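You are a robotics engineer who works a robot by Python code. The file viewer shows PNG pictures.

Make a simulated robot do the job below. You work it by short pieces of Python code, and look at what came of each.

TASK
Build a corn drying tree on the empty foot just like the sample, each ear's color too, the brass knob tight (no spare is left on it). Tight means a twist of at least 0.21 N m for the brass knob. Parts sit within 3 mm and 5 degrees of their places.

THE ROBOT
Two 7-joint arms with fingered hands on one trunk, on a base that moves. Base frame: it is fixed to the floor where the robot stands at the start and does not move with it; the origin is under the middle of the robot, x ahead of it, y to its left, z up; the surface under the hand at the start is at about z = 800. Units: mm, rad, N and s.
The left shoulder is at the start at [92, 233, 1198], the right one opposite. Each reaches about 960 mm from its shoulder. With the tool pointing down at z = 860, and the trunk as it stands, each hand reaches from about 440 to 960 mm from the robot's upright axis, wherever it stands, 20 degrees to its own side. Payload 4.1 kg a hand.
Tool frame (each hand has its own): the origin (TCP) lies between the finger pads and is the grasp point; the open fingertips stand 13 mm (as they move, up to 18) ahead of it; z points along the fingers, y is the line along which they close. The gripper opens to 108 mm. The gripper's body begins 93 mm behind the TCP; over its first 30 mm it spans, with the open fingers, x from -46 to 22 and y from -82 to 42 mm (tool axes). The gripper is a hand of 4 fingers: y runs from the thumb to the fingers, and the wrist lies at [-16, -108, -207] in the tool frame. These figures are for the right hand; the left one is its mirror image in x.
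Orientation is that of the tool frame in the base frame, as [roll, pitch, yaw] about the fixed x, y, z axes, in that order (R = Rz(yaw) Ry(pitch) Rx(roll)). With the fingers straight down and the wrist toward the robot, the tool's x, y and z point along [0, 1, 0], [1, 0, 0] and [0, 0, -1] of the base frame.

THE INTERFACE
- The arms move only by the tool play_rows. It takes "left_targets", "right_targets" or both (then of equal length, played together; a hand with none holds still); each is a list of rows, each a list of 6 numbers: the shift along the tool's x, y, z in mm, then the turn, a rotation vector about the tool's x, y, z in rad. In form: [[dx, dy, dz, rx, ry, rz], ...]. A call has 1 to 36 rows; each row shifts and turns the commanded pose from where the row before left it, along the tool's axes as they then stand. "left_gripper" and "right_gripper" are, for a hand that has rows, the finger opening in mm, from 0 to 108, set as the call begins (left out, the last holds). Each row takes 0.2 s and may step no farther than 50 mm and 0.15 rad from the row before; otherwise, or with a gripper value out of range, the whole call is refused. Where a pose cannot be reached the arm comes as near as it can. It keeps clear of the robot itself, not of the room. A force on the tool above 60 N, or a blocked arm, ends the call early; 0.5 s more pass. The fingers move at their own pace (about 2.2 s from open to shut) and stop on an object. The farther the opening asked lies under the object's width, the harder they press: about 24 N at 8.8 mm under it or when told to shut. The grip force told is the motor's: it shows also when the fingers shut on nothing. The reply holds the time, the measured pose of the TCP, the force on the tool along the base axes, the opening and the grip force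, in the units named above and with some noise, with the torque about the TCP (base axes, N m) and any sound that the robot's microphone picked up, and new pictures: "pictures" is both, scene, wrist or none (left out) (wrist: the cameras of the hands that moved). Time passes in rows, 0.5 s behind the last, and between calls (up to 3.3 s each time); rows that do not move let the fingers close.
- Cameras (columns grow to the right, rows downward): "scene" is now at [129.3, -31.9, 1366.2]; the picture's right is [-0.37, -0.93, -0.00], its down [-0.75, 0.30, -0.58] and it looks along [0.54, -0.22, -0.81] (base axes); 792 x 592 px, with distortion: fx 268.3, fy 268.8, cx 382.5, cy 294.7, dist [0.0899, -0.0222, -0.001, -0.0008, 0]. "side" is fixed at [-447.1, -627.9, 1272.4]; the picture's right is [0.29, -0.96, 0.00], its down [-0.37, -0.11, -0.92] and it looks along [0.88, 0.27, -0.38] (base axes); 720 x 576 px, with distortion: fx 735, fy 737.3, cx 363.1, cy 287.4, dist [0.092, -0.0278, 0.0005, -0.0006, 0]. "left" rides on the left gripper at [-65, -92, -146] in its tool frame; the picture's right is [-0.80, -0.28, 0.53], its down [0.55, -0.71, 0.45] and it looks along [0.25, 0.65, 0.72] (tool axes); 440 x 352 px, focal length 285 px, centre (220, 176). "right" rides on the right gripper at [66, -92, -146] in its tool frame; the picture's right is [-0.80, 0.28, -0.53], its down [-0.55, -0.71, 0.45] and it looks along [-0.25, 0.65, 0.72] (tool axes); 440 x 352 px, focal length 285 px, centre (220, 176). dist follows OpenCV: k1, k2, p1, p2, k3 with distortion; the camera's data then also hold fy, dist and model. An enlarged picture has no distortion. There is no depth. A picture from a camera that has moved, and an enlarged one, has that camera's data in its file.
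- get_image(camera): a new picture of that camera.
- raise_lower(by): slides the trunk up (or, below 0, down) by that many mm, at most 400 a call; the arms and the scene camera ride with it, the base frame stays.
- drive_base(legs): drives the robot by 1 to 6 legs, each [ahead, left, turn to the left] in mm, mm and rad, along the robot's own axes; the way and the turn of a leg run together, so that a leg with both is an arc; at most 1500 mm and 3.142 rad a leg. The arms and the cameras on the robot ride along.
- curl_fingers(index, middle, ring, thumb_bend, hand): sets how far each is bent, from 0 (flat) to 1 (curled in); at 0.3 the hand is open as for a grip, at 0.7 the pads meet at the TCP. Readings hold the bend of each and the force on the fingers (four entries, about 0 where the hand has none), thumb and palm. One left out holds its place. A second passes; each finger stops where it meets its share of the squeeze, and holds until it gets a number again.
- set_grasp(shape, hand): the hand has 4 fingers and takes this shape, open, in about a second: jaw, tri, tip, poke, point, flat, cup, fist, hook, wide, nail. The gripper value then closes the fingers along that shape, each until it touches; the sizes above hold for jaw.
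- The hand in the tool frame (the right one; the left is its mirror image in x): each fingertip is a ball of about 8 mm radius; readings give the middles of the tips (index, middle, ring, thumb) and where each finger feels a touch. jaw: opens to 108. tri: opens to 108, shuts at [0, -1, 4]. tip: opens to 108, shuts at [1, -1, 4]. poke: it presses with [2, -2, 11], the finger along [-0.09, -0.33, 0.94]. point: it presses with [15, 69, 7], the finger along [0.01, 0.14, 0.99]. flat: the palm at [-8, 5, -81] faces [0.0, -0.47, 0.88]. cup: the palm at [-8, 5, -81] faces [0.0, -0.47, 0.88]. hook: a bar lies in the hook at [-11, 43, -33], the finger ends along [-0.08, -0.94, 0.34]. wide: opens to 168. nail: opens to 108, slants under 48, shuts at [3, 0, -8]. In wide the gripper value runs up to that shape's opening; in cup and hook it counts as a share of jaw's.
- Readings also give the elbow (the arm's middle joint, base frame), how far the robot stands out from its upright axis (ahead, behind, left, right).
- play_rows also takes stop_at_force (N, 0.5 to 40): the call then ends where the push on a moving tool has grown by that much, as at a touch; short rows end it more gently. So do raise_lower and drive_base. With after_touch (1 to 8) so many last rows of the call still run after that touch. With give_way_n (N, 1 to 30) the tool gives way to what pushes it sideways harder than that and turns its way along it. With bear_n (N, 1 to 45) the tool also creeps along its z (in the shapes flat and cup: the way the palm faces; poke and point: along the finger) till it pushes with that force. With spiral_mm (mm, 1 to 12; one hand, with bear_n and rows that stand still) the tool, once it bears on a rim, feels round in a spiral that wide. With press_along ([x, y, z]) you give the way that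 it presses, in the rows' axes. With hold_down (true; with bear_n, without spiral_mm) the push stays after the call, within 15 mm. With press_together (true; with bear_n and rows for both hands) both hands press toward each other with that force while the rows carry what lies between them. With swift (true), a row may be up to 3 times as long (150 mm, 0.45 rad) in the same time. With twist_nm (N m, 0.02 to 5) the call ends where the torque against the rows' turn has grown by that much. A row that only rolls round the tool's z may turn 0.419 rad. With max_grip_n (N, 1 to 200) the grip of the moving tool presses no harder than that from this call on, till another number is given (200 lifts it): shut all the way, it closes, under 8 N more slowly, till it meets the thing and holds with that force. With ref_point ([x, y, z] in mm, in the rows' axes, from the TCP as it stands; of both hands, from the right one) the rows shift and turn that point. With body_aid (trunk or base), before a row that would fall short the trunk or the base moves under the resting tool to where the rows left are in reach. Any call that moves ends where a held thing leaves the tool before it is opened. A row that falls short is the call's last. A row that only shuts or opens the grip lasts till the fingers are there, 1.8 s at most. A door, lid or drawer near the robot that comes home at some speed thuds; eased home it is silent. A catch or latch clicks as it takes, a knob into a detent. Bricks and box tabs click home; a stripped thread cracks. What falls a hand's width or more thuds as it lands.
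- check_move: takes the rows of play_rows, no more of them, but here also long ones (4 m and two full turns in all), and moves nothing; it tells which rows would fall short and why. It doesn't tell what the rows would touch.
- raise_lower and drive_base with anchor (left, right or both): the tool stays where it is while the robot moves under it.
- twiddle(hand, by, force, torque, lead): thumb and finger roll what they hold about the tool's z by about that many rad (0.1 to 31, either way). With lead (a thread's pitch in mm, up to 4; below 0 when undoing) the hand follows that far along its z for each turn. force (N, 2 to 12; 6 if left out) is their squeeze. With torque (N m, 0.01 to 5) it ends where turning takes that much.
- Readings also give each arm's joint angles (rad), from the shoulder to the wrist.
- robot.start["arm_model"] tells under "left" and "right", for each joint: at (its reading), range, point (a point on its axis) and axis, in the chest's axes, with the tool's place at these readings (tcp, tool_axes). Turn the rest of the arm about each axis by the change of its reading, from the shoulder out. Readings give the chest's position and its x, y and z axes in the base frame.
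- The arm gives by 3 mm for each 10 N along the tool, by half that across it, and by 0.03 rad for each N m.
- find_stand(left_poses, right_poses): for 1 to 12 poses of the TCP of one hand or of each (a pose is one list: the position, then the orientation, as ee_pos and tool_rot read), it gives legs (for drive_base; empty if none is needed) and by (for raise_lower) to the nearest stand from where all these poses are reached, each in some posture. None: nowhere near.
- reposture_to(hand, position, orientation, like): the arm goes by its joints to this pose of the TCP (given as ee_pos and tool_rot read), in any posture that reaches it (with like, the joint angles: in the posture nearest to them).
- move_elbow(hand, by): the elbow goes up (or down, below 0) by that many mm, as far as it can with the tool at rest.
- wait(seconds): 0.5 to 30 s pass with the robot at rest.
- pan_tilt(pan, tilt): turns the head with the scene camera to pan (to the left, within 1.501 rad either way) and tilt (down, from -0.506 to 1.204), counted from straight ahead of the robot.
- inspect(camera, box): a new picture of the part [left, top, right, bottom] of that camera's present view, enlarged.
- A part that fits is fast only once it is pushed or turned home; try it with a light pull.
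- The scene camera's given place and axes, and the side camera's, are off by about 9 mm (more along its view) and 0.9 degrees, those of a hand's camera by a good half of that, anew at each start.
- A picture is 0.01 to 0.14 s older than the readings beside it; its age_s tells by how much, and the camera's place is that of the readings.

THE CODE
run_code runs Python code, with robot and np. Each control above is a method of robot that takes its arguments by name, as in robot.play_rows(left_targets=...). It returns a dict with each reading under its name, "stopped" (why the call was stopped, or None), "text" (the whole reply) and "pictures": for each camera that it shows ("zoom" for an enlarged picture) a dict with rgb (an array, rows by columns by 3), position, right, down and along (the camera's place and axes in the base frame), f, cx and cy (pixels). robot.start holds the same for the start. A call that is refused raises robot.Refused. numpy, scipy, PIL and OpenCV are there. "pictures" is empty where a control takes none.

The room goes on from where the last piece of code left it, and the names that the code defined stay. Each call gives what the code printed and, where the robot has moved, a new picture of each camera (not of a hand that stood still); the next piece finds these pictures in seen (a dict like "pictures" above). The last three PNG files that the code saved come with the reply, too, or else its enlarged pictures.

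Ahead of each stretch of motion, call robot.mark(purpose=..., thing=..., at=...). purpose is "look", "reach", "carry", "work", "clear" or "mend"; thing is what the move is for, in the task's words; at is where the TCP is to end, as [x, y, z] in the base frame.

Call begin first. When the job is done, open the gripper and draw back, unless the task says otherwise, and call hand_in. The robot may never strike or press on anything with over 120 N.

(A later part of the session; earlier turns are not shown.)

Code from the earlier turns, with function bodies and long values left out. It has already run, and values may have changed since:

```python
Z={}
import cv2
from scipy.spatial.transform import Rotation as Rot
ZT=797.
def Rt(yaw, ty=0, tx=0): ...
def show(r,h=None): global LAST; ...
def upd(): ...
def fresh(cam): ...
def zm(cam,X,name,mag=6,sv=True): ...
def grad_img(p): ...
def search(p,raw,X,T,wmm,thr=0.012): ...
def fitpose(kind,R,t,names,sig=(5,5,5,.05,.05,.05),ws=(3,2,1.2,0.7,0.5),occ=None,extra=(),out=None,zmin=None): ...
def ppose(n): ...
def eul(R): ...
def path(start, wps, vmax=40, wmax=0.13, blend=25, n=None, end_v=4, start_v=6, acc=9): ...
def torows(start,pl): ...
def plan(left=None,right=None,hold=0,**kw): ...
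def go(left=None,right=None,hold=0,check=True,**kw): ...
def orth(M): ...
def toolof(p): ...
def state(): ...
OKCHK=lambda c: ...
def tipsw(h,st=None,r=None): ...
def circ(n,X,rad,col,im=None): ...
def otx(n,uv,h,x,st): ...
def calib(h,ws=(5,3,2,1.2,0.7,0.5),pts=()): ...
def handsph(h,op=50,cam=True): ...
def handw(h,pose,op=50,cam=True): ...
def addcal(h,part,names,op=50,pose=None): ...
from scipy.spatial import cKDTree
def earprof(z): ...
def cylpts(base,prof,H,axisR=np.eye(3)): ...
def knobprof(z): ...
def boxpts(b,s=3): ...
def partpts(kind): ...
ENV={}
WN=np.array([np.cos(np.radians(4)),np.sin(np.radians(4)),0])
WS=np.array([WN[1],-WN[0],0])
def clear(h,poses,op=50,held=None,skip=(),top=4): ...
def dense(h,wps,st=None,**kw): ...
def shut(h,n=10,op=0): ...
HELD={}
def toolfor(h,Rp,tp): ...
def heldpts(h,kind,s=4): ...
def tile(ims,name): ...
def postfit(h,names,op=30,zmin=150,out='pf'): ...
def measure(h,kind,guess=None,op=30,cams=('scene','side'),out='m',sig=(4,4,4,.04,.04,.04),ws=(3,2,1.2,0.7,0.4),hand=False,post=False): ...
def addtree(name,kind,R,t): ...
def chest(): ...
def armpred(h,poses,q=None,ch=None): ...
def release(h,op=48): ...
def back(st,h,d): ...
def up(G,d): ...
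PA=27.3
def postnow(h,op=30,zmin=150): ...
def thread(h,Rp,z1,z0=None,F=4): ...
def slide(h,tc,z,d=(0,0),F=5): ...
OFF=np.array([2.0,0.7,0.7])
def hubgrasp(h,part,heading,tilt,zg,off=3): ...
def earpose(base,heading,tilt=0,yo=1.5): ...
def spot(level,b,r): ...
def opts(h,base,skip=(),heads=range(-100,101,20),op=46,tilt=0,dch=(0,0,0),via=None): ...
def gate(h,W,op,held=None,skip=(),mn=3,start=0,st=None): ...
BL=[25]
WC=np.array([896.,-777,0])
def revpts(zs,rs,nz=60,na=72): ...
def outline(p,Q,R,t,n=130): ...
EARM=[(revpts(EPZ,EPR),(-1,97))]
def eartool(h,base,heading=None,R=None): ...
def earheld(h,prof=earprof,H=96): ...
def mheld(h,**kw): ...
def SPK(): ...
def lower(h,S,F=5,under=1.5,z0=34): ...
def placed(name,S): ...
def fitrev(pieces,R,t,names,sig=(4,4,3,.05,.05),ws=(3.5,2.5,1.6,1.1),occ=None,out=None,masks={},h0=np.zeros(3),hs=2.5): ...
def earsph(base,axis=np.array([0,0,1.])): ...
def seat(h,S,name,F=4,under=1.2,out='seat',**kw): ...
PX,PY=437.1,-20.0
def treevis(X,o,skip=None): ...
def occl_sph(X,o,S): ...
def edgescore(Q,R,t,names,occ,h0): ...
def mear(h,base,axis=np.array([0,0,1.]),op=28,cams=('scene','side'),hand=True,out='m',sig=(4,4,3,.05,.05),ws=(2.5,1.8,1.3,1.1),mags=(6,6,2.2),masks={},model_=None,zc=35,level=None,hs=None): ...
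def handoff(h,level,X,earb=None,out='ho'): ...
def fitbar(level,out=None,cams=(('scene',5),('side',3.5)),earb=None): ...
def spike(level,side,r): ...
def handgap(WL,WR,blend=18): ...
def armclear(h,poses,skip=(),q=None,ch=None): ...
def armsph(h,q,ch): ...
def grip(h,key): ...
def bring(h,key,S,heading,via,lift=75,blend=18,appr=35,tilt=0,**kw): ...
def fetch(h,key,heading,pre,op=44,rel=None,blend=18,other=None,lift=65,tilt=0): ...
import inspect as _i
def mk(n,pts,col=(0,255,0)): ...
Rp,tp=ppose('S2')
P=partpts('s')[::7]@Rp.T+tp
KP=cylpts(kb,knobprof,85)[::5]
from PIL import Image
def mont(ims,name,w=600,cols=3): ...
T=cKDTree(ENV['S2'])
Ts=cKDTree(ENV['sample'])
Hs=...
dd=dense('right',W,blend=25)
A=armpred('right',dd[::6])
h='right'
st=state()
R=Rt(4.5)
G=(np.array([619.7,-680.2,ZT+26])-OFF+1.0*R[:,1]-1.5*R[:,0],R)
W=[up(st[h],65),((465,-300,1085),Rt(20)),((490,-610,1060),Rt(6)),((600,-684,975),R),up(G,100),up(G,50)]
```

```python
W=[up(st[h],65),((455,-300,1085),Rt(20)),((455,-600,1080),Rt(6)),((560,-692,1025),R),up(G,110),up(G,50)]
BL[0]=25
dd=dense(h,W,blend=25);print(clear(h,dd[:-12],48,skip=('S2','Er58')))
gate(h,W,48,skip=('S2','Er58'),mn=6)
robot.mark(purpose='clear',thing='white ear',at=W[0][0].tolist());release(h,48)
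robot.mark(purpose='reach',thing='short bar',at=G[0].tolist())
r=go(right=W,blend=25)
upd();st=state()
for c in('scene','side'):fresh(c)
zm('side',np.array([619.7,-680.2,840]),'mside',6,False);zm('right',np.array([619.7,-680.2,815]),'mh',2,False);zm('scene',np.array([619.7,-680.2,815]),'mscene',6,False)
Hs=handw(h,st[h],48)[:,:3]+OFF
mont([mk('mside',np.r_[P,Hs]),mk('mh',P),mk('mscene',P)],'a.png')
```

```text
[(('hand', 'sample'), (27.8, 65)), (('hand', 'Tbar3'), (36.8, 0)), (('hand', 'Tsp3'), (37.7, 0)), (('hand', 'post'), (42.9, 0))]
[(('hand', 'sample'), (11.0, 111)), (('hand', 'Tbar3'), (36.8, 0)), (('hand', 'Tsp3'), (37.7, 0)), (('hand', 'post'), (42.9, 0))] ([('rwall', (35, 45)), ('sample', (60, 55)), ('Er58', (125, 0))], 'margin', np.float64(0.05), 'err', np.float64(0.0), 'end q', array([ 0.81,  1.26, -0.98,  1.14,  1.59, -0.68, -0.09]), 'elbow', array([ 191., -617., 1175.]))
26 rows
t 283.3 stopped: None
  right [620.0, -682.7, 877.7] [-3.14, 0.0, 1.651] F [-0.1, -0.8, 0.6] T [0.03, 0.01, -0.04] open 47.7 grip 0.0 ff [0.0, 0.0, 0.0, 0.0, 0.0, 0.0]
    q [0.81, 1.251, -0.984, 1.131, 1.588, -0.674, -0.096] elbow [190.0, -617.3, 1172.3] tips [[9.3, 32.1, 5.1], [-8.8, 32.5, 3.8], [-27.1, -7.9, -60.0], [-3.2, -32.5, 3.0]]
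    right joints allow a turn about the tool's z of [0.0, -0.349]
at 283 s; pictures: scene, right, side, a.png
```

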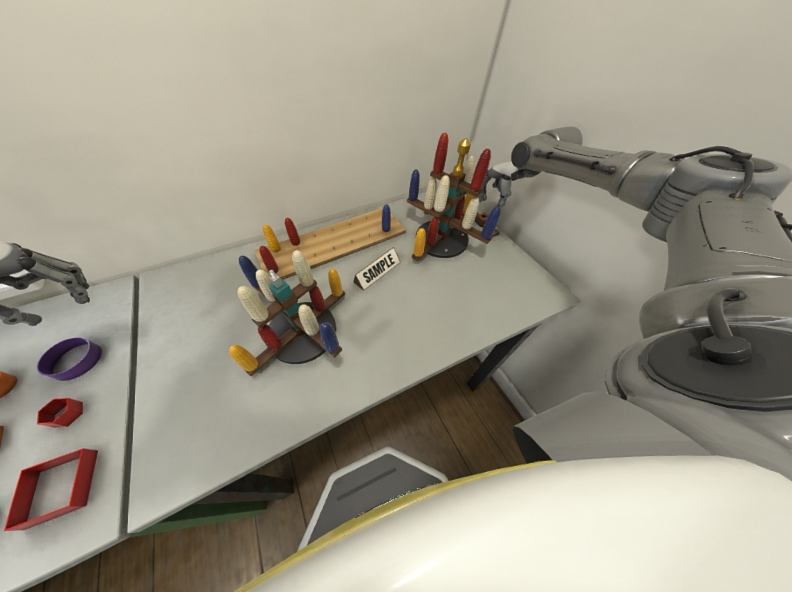

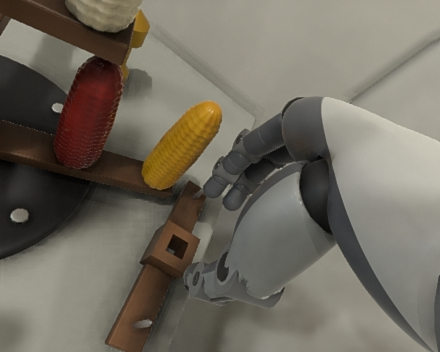

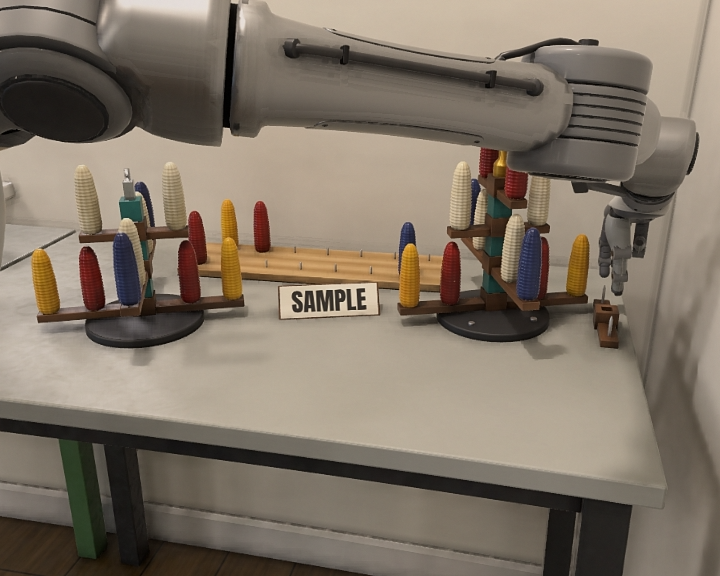

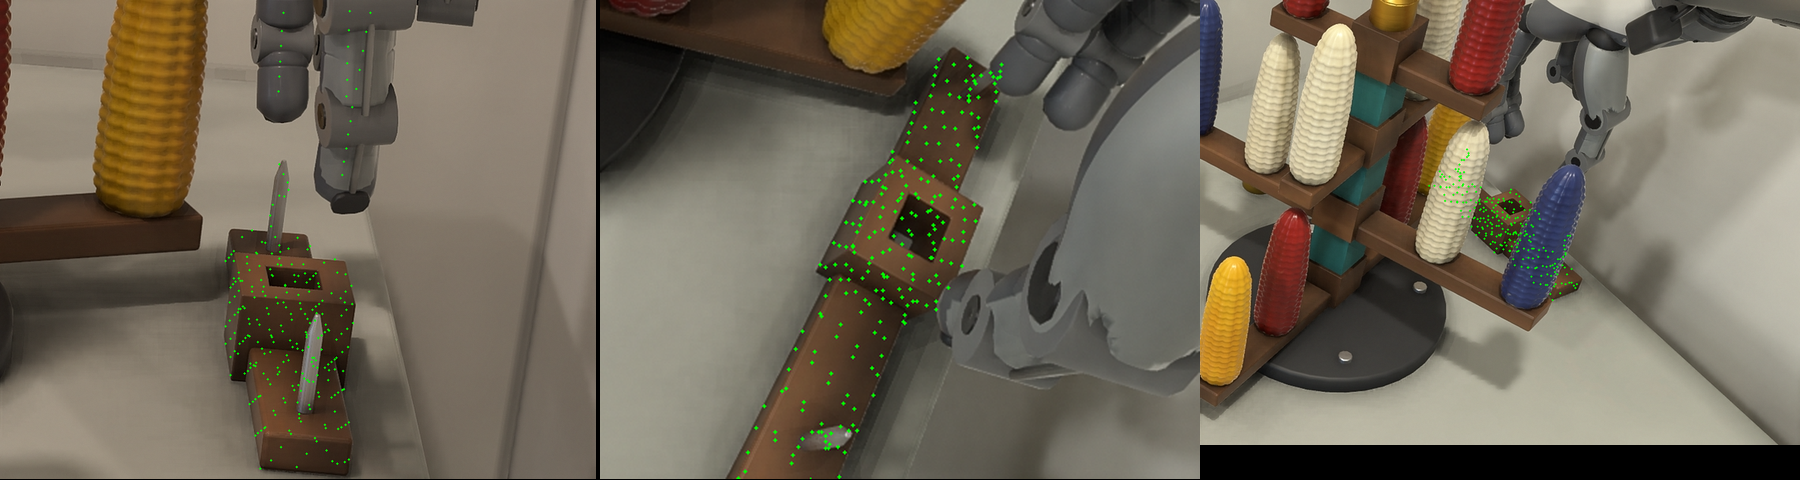

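```python
zm('right',np.array([745,-538,845]),'kr2',3,False)
zm('scene',np.array([745,-538,830]),'k2',8,False)
Rc,tc,info=fitpose('s',Rp,tp,['mside','mh','mscene'],sig=(3,3,1,1e-3,1e-3,.03),ws=(3,2,1.2,0.7,0.4),occ=handw(h,st[h],48,False))
print(tc,eul(Rc),info)
mont([mk('kr2',KP),mk('k2',KP)],'a.png',cols=2)
print(G[0])
```

```text
[ 619.63 -680.06  800.42] [-0.02 -0.04  4.5 ] {'mside': (337, 0.08), 'mh': (300, 0.22), 'mscene': (348, 0.23)}
[ 618.81 -682.32  825.82]
at 283 s; pictures: a.png
```

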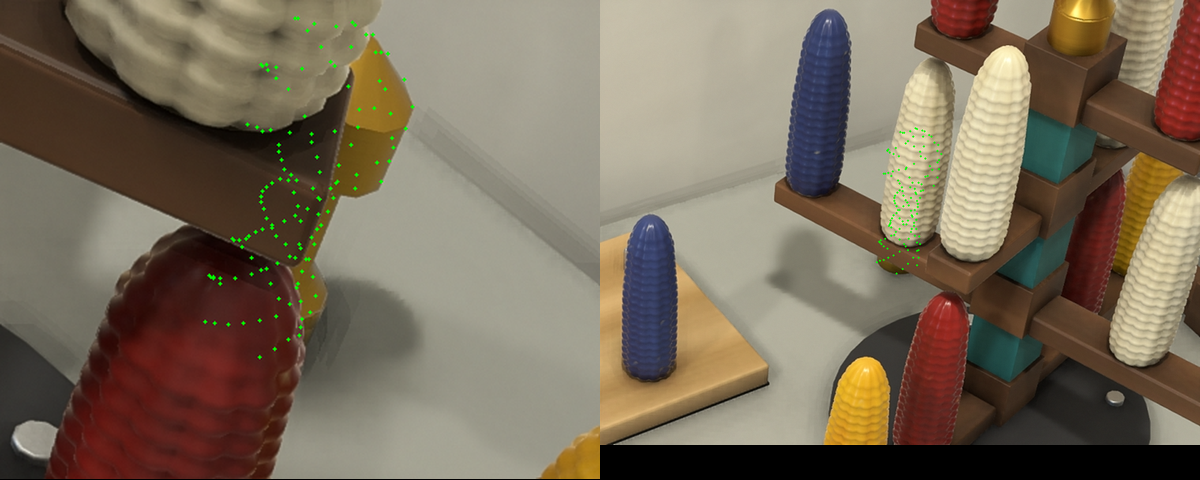

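```python
r=go(right=[G],vmax=20,stop_at_force=None) if False else go(right=[G],vmax=20)
assert not r['stopped']
p,Rh=state()[h];print('err',p-G[0],r['right_ft_force'])
assert np.abs(p-G[0]).max()<3 and np.linalg.norm(r['right_ft_force'])<3
r=shut(h,12)
Rc,tc,st=measure(h,'s',guess=(Rp,tp),op=31,hand=True)
```

```text
4 rows
t 284.5 stopped: None
  right [617.4, -681.2, 824.9] [-3.141, -0.001, 1.653] F [-0.8, 0.1, 1.9] T [0.02, -0.06, 0.02] open 47.7 grip 0.1 ff [1.4, 0.4, 0.0, 0.0, 0.1, 0.1]
    q [0.773, 1.169, -0.995, 1.03, 1.613, -0.609, -0.175] elbow [196.2, -604.5, 1145.7] tips [[8.7, 30.5, 4.8], [-8.8, 32.5, 3.8], [-27.1, -7.9, -60.0], [-3.2, -32.5, 3.0]]
    right_touch [[13.8, 32.5, 13.1], [-10.1, 30.4, 13.1], None, None]
    right joints allow a turn about the tool's z of [0.0, 0.0]
err [-1.53  0.49 -0.64] [-0.8, 0.1, 1.9]
t 285.4 stopped: None
  right [619.7, -681.6, 825.7] [3.141, -0.001, 1.653] F [1.4, -0.2, 2.5] T [0.06, -0.09, 0.02] open 28.5 grip 2.2 ff [4.1, 0.8, 0.0, 0.0, 1.6, 0.0]
    q [0.775, 1.168, -0.995, 1.03, 1.613, -0.609, -0.175] elbow [196.2, -604.5, 1145.7] tips [[9.9, 22.1, 4.4], [-9.6, 21.7, 5.4], [-27.1, -7.9, -60.0], [-2.1, -25.1, 2.5]]
    left_mean force [-0.12, 0.2, 0.1]
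    right_mean force [0.67, 0.16, 2.25]
    right_touch [[9.9, 21.7, 10.1], [-9.1, 15.3, 5.8], None, [-2.7, -16.9, 2.9]]
    right joints allow a turn about the tool's z of [0.0, 0.0]
part [ 618.77 -680.1   800.49] [-0.32  0.07  4.28] {'mscene': (309, 0.2), 'mside': (215, 0.1), 'mh': (185, 0.06)} in hand [ 1.54  0.86 25.15]
at 285 s; pictures: scene, right, side, m.png
```

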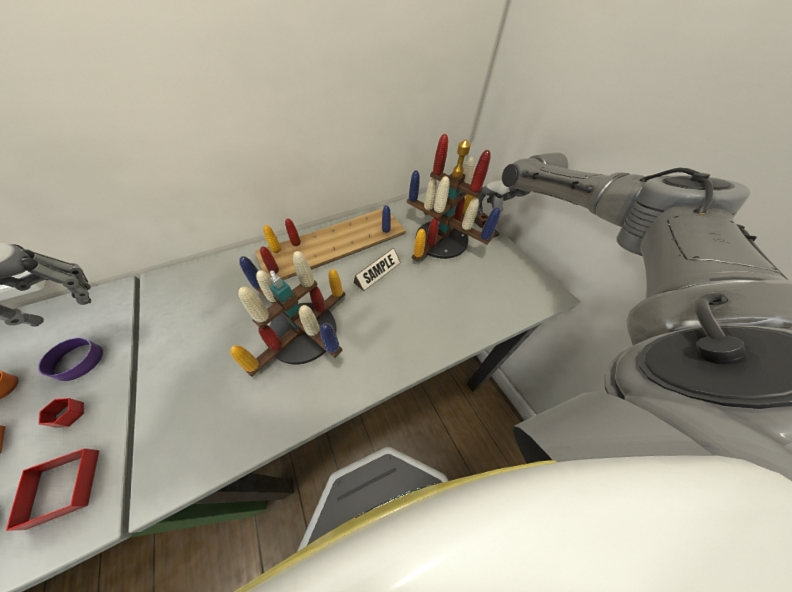

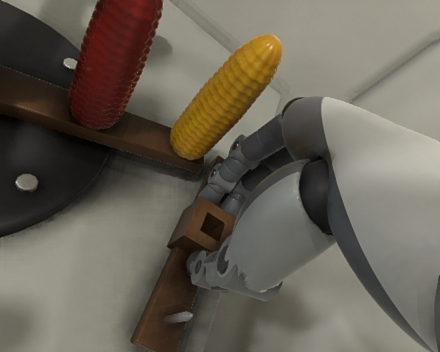

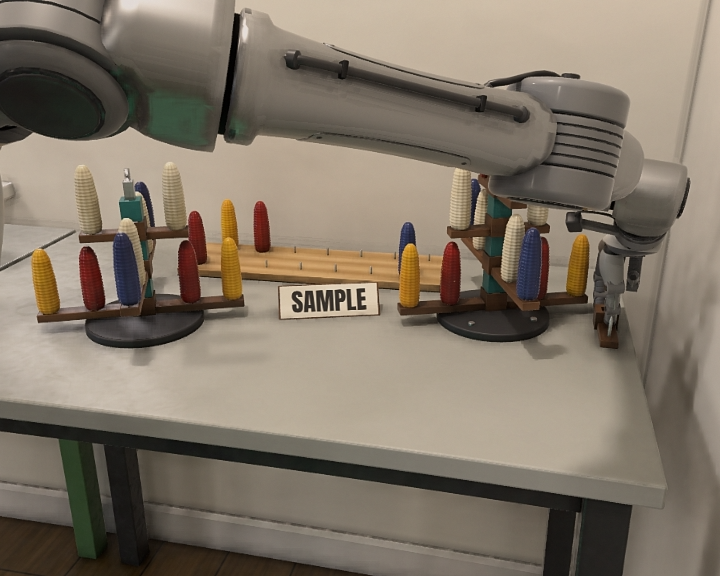

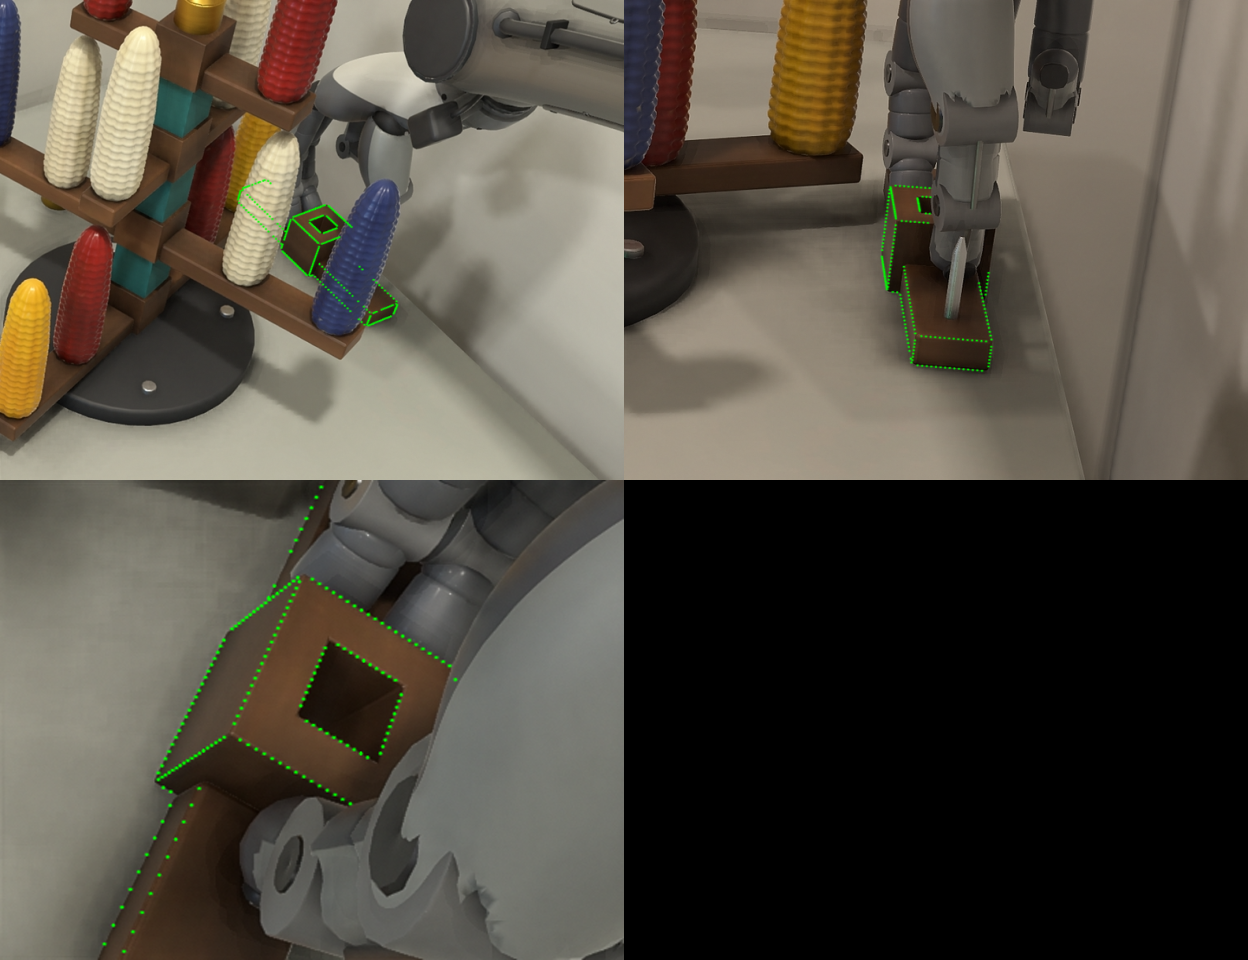

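```python
r=robot.get_image(camera='right');show(r,'right');None
```

```text
Traceback (most recent call last):
  File "code91", line 1, in <module>
    r=robot.get_image(camera='right');show(r,'right');None
                                      ~~~~^^^^^^^^^^^
  File "code16", line 6, in show
    print('t',r['time_s'],'stopped:',r['stopped'])
              ~^^^^^^^^^^
KeyError: 'time_s'
at 285 s; pictures: none, as the robot has not moved
```

```python
print(r['text'][:1500]);print(r.keys())
LAST=None
r=robot.inspect(camera='right',box=[150,130,290,300]);print(r['text'][:1500])
```

```text
taken
dict_keys(['stopped', 'text', 'taken', 'pictures'])
2.07 times; it has an f, cx and cy of its own
at 285 s; pictures: 1115_zoom.png
```

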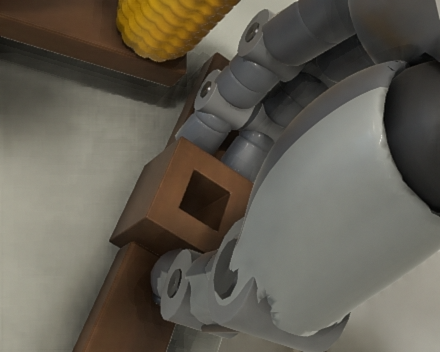

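```python
r=show(robot.wait(seconds=0.5),'right')
```

```text
t 285.9 stopped: None
  right [618.1, -682.9, 826.0] [-3.139, -0.001, 1.653] F [-0.8, 0.5, 2.3] T [0.02, 0.0, 0.0] open 29.1 grip 12.6 ff [5.8, 4.8, 0.1, 0.0, 12.1, 0.1]
    q [0.773, 1.169, -0.997, 1.033, 1.611, -0.609, -0.171] elbow [201.6, -606.0, 1145.2] tips [[9.9, 20.1, 4.0], [-10.6, 21.2, 3.1], [-26.8, -7.7, -62.6], [-1.1, -23.0, 3.4]]
    left_mean force [0.27, 0.07, 0.17]
    right_mean force [0.04, 0.02, 2.44]
    right_touch [[9.7, 16.2, 5.0], [-9.8, 15.0, 4.0], None, [-1.4, -18.2, 4.5]]
at 286 s; pictures: scene, side
```

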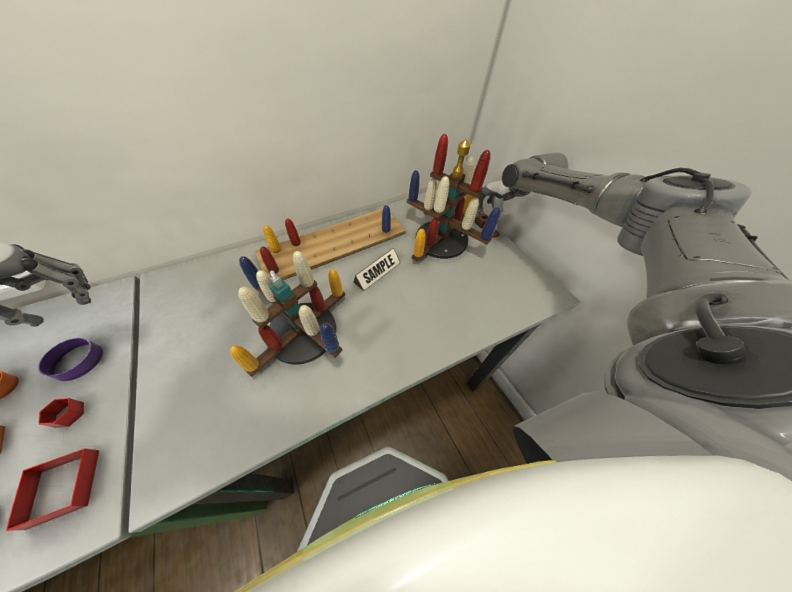

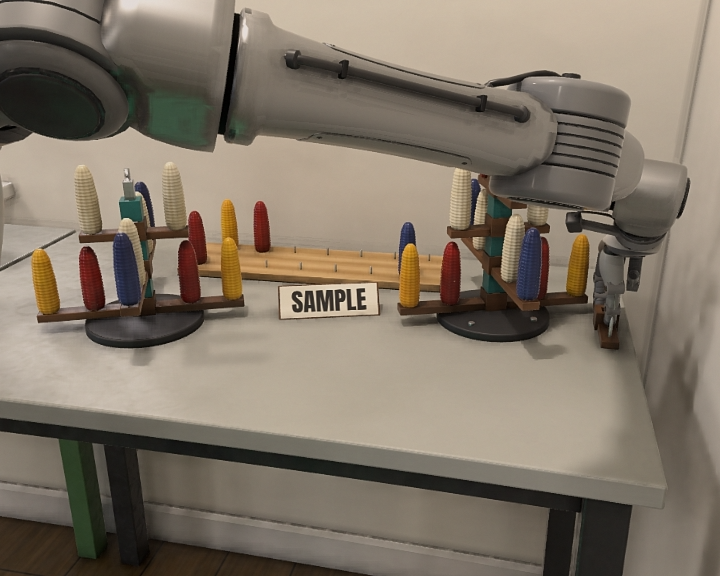

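```python
Rc,tc,st=measure(h,'s',guess=(Rc,tc),op=31,hand=True,out=None)
del ENV['S2']
Rp4=Rot.from_euler('z',PA,degrees=True).as_matrix()
H1=toolfor(h,Rp4,np.array([PX,PY,1044]))
p,R=st[h]
W=[(p+[0,-4,110],R),((560,-700,1025),R),((435,-630,1085),Rt(10)),((445,-480,1100),Rt(20)),((480,-250,1110),Rt(27)),up(H1,45),H1]
BL[0]=22
hp=heldpts(h,'s')
dd=dense(h,W,blend=22);print(clear(h,dd[15:-10],31,hp))
print(clear(h,[toolfor(h,Rp4,[PX,PY,z]) for z in(1043,1020,1000,992)],31),clear(h,[toolfor(h,Rp4,[PX,PY,z]) for z in(1043,1020,1000,992)],46))
gate(h,W,31,hp,start=2,mn=5)
robot.mark(purpose='carry',thing='short bar',at=H1[0].tolist())
r=go(right=W,blend=22);assert not r['stopped']
Rc,tc,st=measure(h,'s',op=31,hand=True,post=True)
pn=postnow(h,31,zmin=185)
```

```text
part [ 616.31 -680.24  800.74] [-0.36 -0.45  5.02] {'mscene': (314, 0.26), 'mside': (220, 0.1), 'mh': (179, 0.1)} in hand [ 1.71 -0.19 24.04]
[(('held', 'sample'), (24.6, 40)), (('hand', 'rwall'), (36.3, 10)), (('hand', 'sample'), (41.8, 0)), (('held', 'Er58'), (44.5, 98))]
[(('hand', 'post'), (7.3, 3)), (('hand', 'Tsp3'), (11.4, 3)), (('hand', 'Er58'), (17.5, 3)), (('hand', 'El58'), (34.7, 3))] [(('hand', 'post'), (14.7, 3)), (('hand', 'Tsp3'), (15.7, 3)), (('hand', 'Er58'), (17.5, 3)), (('hand', 'En68'), (34.1, 3))]
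[(('held', 'post'), (8.5, 125)), (('hand', 'sample'), (9.5, 0)), (('held', 'sample'), (12.1, 0)), (('held', 'table'), (23.5, 0))] ([('rwall', (32, 13)), ('sample', (57, 0)), ('table', (162, 0))], 'margin', np.float64(0.11), 'err', np.float64(0.0), 'end q', array([ 1.33,  0.69, -1.13,  2.32,  0.92, -1.56,  1.37]), 'elbow', array([ 368., -419., 1207.]))
29 rows
t 292.4 stopped: None
  right [440.3, -20.2, 1068.0] [-3.134, -0.005, 2.042] F [-0.9, 0.1, 0.0] T [0.01, 0.03, -0.05] open 26.0 grip 11.7 ff [5.7, 5.3, 0.0, 0.0, 11.2, 0.0]
    q [1.321, 0.684, -1.136, 2.323, 0.902, -1.562, 1.368] elbow [366.6, -419.2, 1199.6] tips [[9.9, 20.1, 4.0], [-9.3, 20.2, 3.5], [-28.2, -5.5, -72.0], [-1.1, -23.0, 3.4]]
    right_touch [[9.9, 15.3, 3.8], [-8.9, 14.9, 4.4], None, [-1.1, -17.2, 1.9]]
    right joints allow a turn about the tool's z of [1.571, -4.189]
part [ 439.27  -19.09 1043.49] [-0.06  1.18 27.53] {'mscene': (229, 0.15), 'mside': (232, 0.1), 'mh': (74, 0.2)} in hand [-0.31 -0.55 23.69]
post [436.71 -20.06 800.9 ] {'mscene': (41, 0.17), 'mside': (61, 0.08)}
at 292 s; pictures: scene, right, side, m.png, pf.png
```

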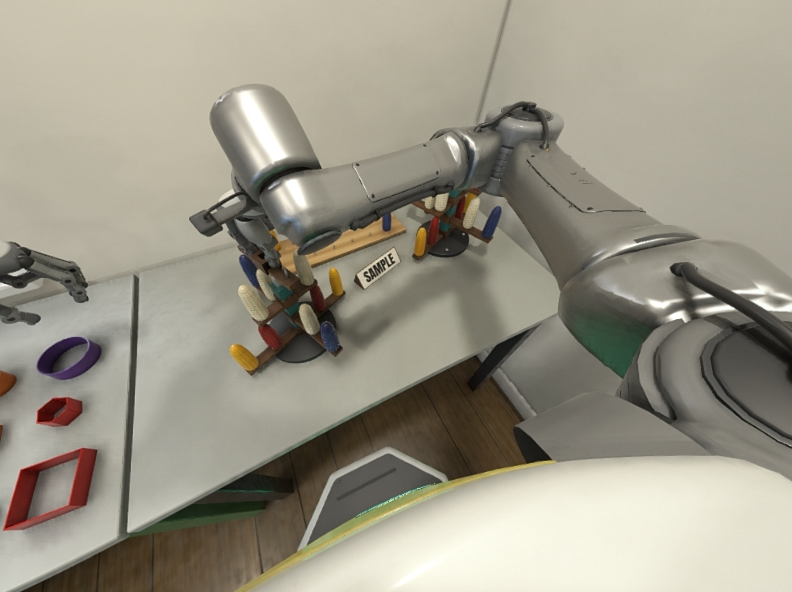

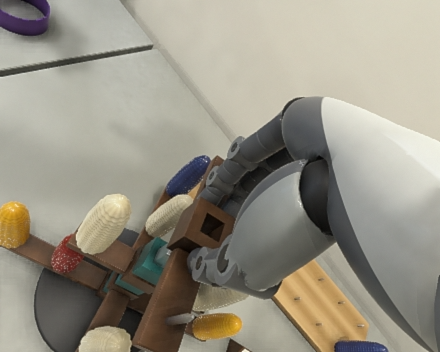

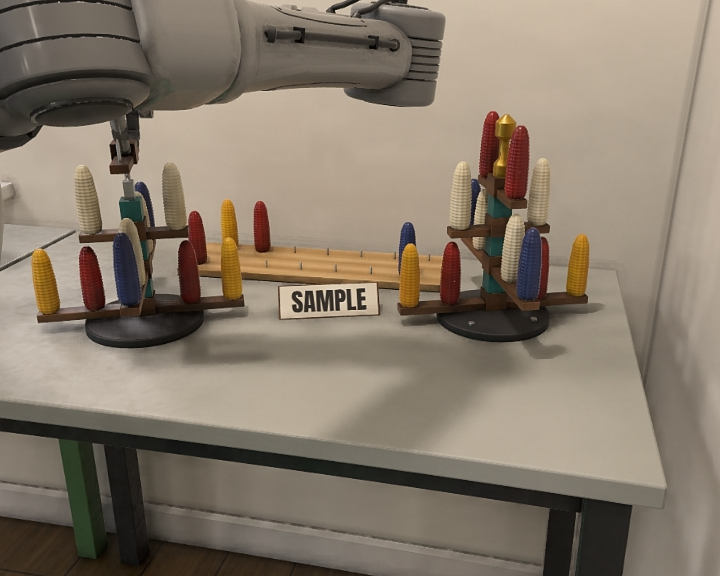

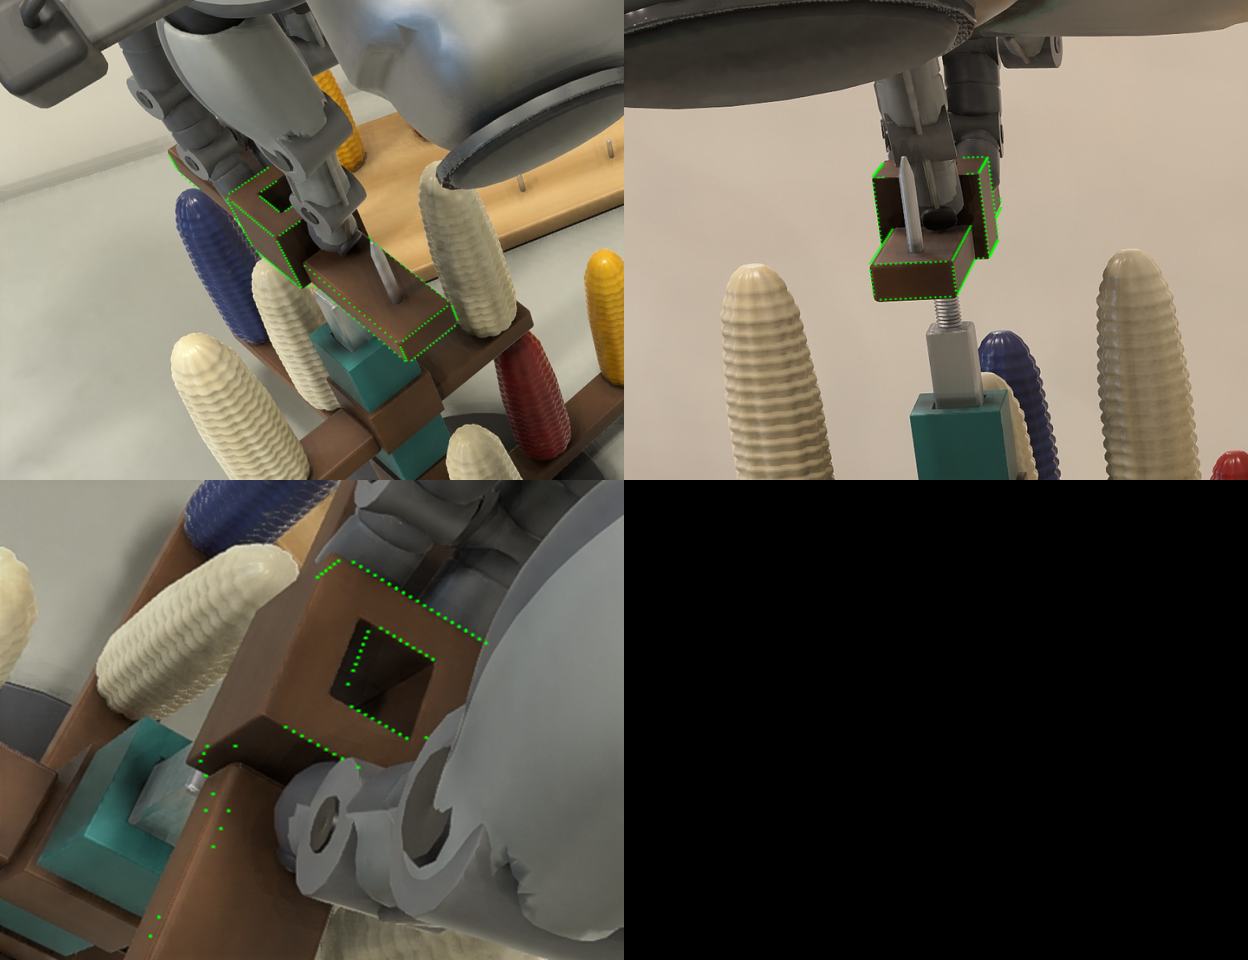

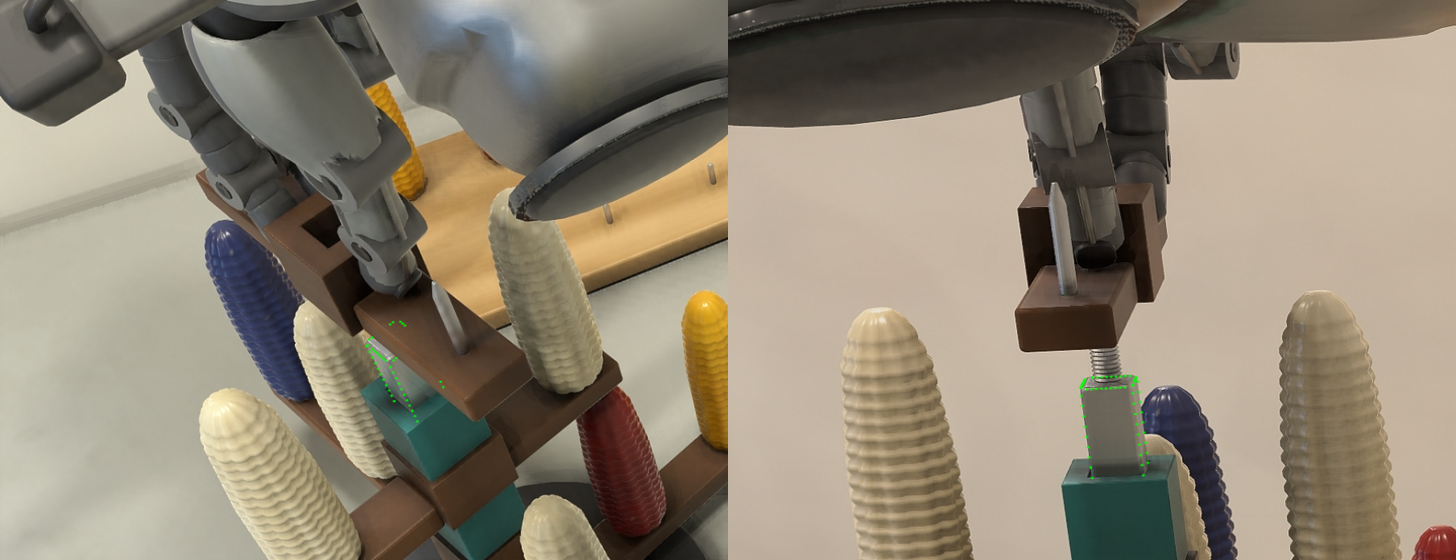

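```python
Rc,tc,st=measure(h,'s',op=31,hand=False,post=True,ws=(2,1.2,0.7,0.4,0.3))
print(HELD[h][1],eul(Rc))
```

```text
part [ 439.52  -18.96 1043.49] [-0.15  1.04 27.49] {'mscene': (229, 0.13), 'mside': (230, 0.13)} in hand [-0.31 -0.27 23.69]
[-0.31 -0.27 23.69] [-0.15  1.04 27.49]
at 292 s; pictures: m.png
```

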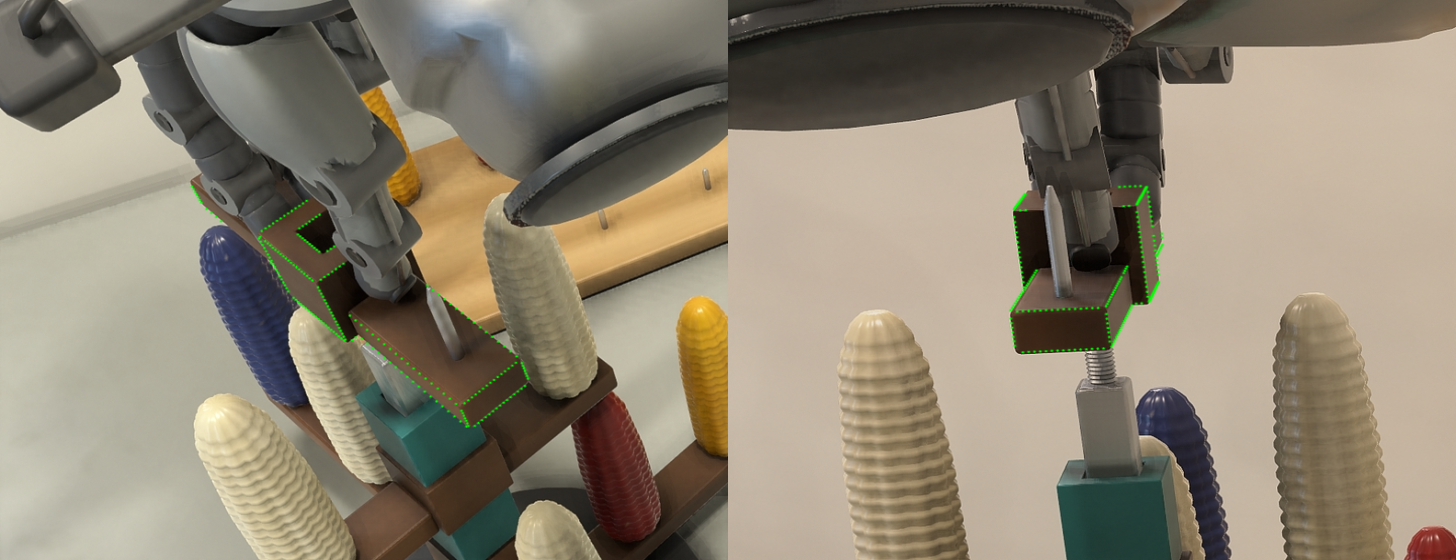

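```python
r=thread(h,Rp4,990.8,F=5)
Rc,tc,st=measure(h,'s',op=31,hand=False,post=True)
```

```text
11 rows
t 295.5 stopped: stopped in row 11 (right hand): the force on the tool changed by as much as was asked; the commanded pose now lies on the row's line, as far along as the tool got
  right [437.6, -21.5, 1018.1] [3.134, -0.008, 2.033] F [-1.4, -0.2, 0.1] T [0.0, -0.02, -0.01] open 26.5 grip 12.3 ff [5.9, 4.9, 0.0, 0.1, 11.2, 0.0]
    q [1.222, 0.667, -1.218, 2.323, 0.738, -1.532, 1.382] elbow [353.2, -425.3, 1161.5] tips [[9.9, 20.1, 4.0], [-9.1, 21.3, 3.9], [-28.2, -5.5, -72.0], [-1.1, -23.0, 3.4]]
    right_touch [[9.7, 15.1, 3.9], [-8.6, 14.4, 4.4], None, [-1.3, -18.2, 2.9]]
    right joints allow a turn about the tool's z of [1.571, -4.363]
    stopped in row 11 (right hand) the force on the tool changed by as much as was asked; the commanded pose now lies on the row's line, as far along as the tool got
part [437.42 -19.83 992.81] [-0.02  0.4  27.36] {'mscene': (220, 0.13), 'mside': (217, 0.1)} in hand [-0.01  1.56 24.3 ]
at 295 s; pictures: scene, right, side, m.png
```

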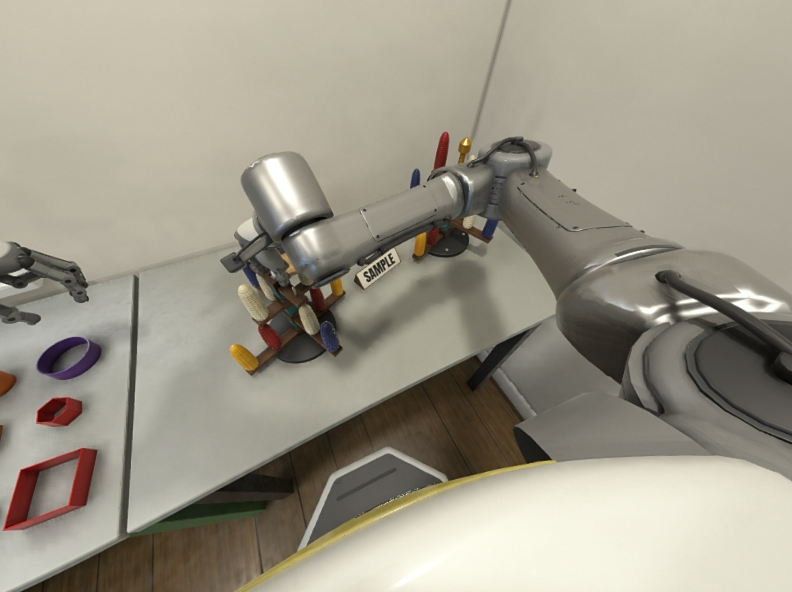

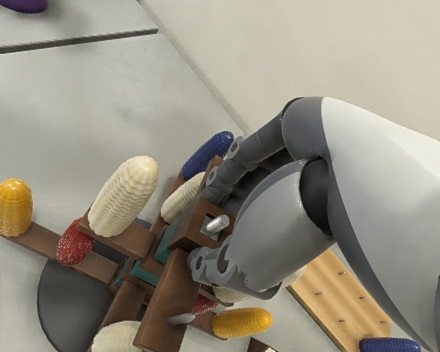

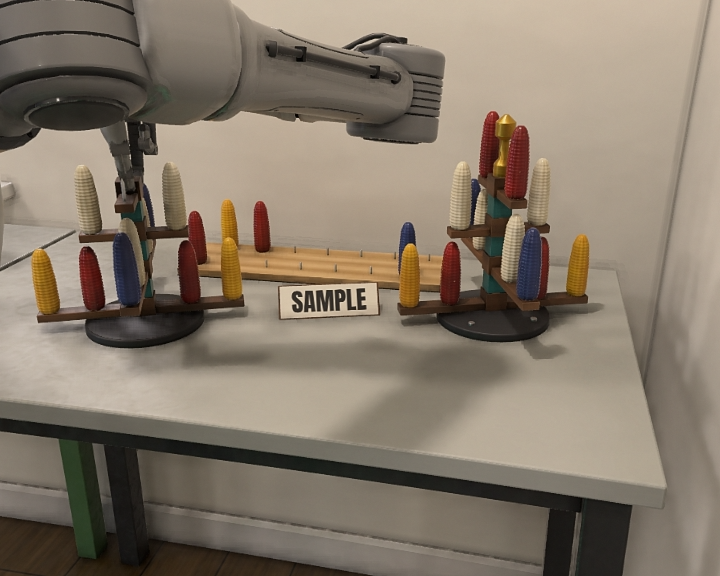

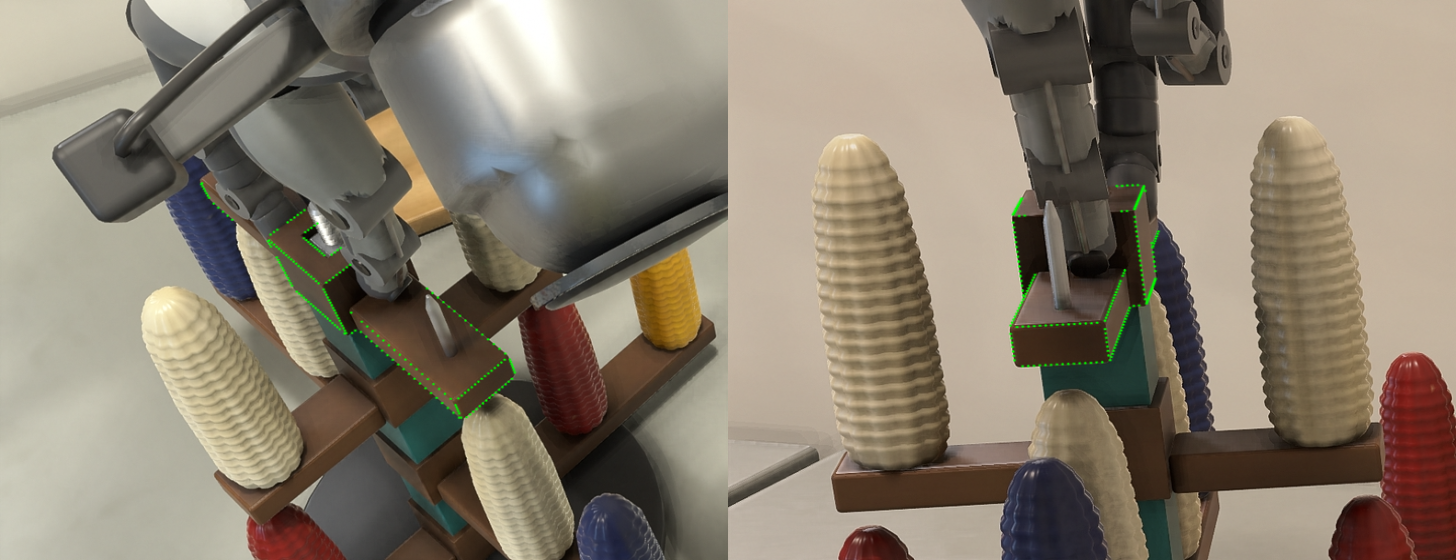

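```python
addtree('bar4','s',Rc,tc)
sx=np.array([602.5,-517,1065])
print((ENV['sample'].min(0)+ENV['sample'].max(0))/2)
zm('side',sx,'sk_side',8,False);zm('scene',sx,'sk_scene',12,False)
mont([Z['sk_side']['rgb'],Z['sk_scene']['rgb'],Z['kr']['rgb'],Z['kr2']['rgb'],Z['kl']['rgb'],Z['k1']['rgb']],'a.png',w=660)
print(list(Z.keys()))
```

```text
[ 602.98 -517.22  961.15]
['s1', 's2', 's3', 's4', 's5', 's6', 's7', 's8', 's9', 'k1', 'k2', 'k3', 'p1', 'p2', 'p3', 'a1', 'a2', 'a3', 'b1', 'b2', 'b3', 'f1', 'f2', 'f3', '0scene', '0right', '0left', '0side', 'rk', 'kn', 'er', 'wall', 'cL1', 'dL1', 'cA', 'dA', 'cC', 'dC', 'cB', 'dB', 'cS1', 'dS1', 'cL2', 'dL2', 'cp', 'dp', 'hr0', 'hl0', 't1', 't2', 't3', 'r1', 'r2', 'r3', 'r4', 'l1', 'l2', 'l3', 'l4', 'cur', 'mscene', 'mside', 'mh', 'mh2', 'kl', 'w1', 'w2', 'w3', 'bscene', 'bside', 'hb', 'hw', 'am', 'am2', '0l', 'kr', 's2side', 's2scene', 'kr2', 'sk_side', 'sk_scene']
at 295 s; pictures: a.png
```

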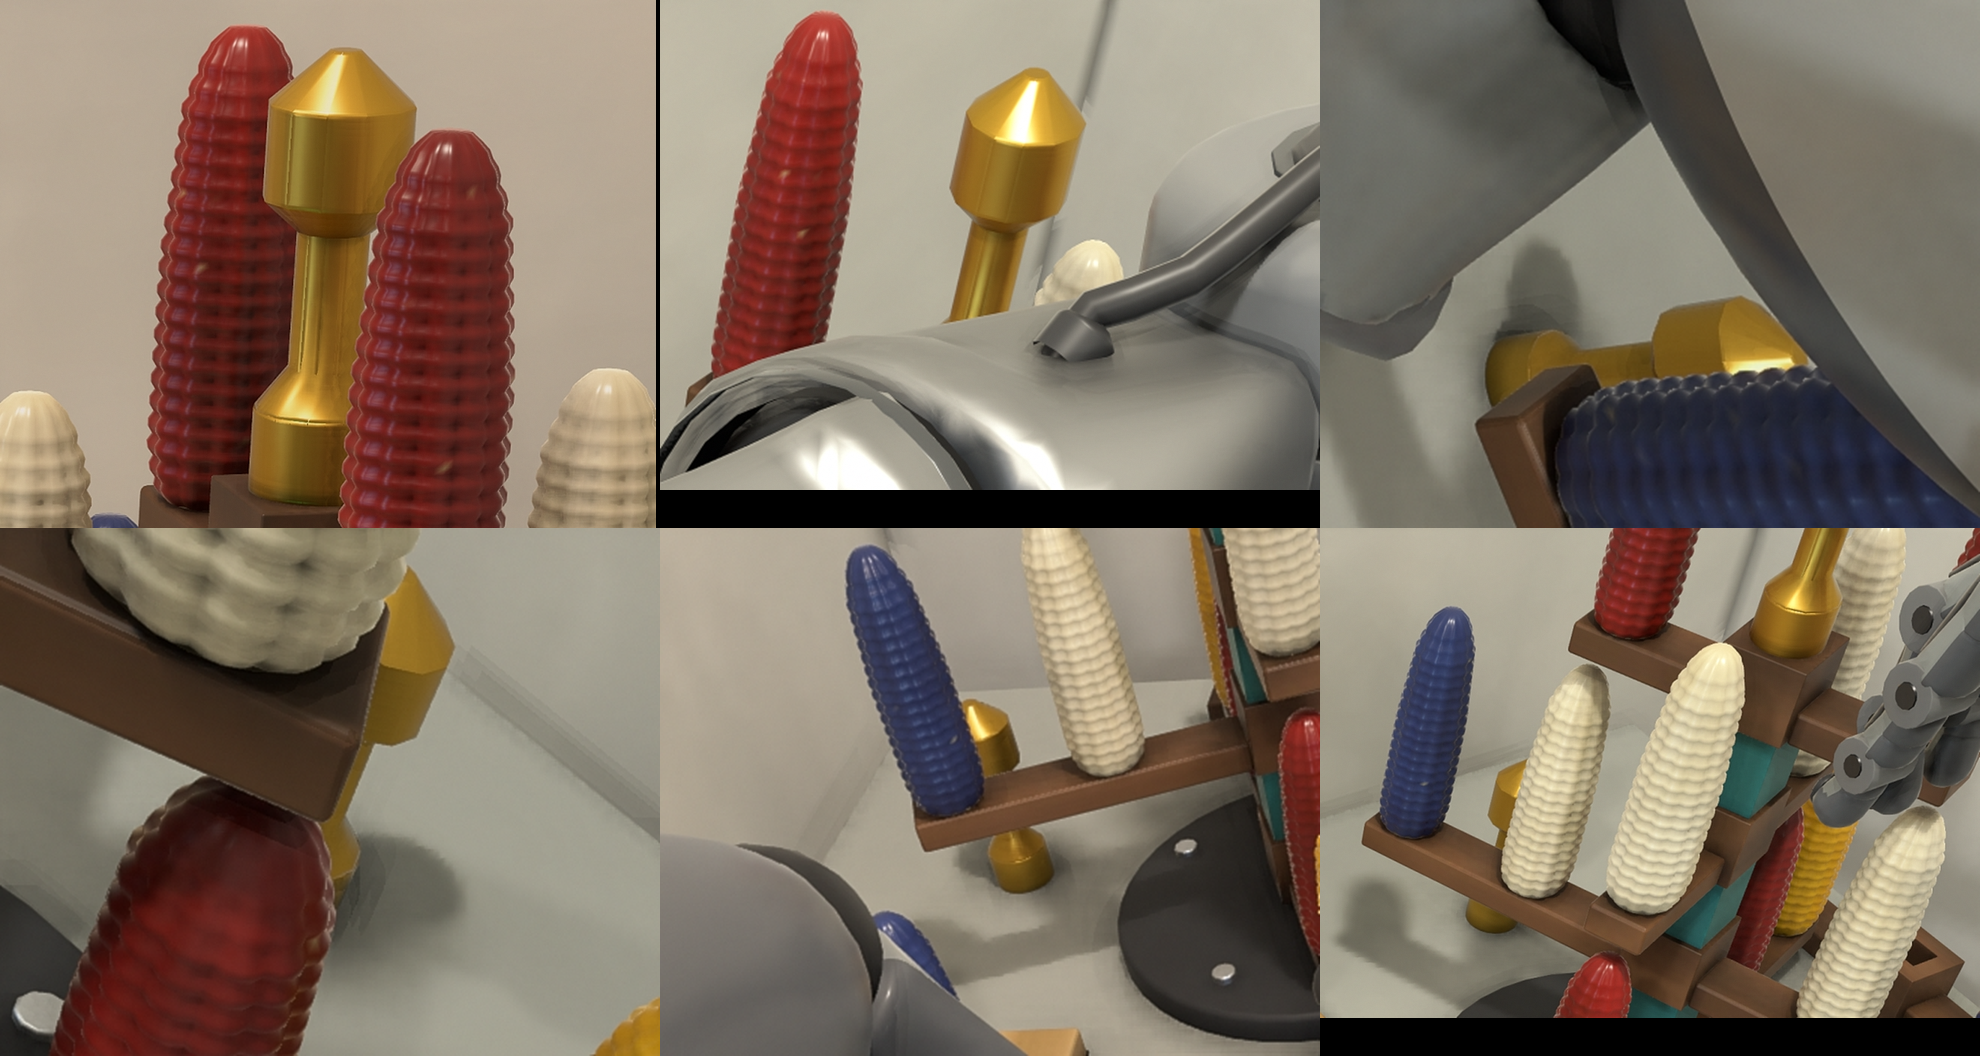

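```python
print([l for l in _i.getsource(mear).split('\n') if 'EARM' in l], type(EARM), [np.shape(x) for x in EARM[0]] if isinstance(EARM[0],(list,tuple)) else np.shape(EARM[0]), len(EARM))
im=Z['sk_side']['rgb'];Image.fromarray(cv2.resize(im[20:579,200:520],None,fx=2,fy=2,interpolation=cv2.INTER_CUBIC)).save('a.png')
```

```text
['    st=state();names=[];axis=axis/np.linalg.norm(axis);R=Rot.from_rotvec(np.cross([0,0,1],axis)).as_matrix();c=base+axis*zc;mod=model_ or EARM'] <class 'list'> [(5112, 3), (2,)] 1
at 295 s; pictures: a.png
```

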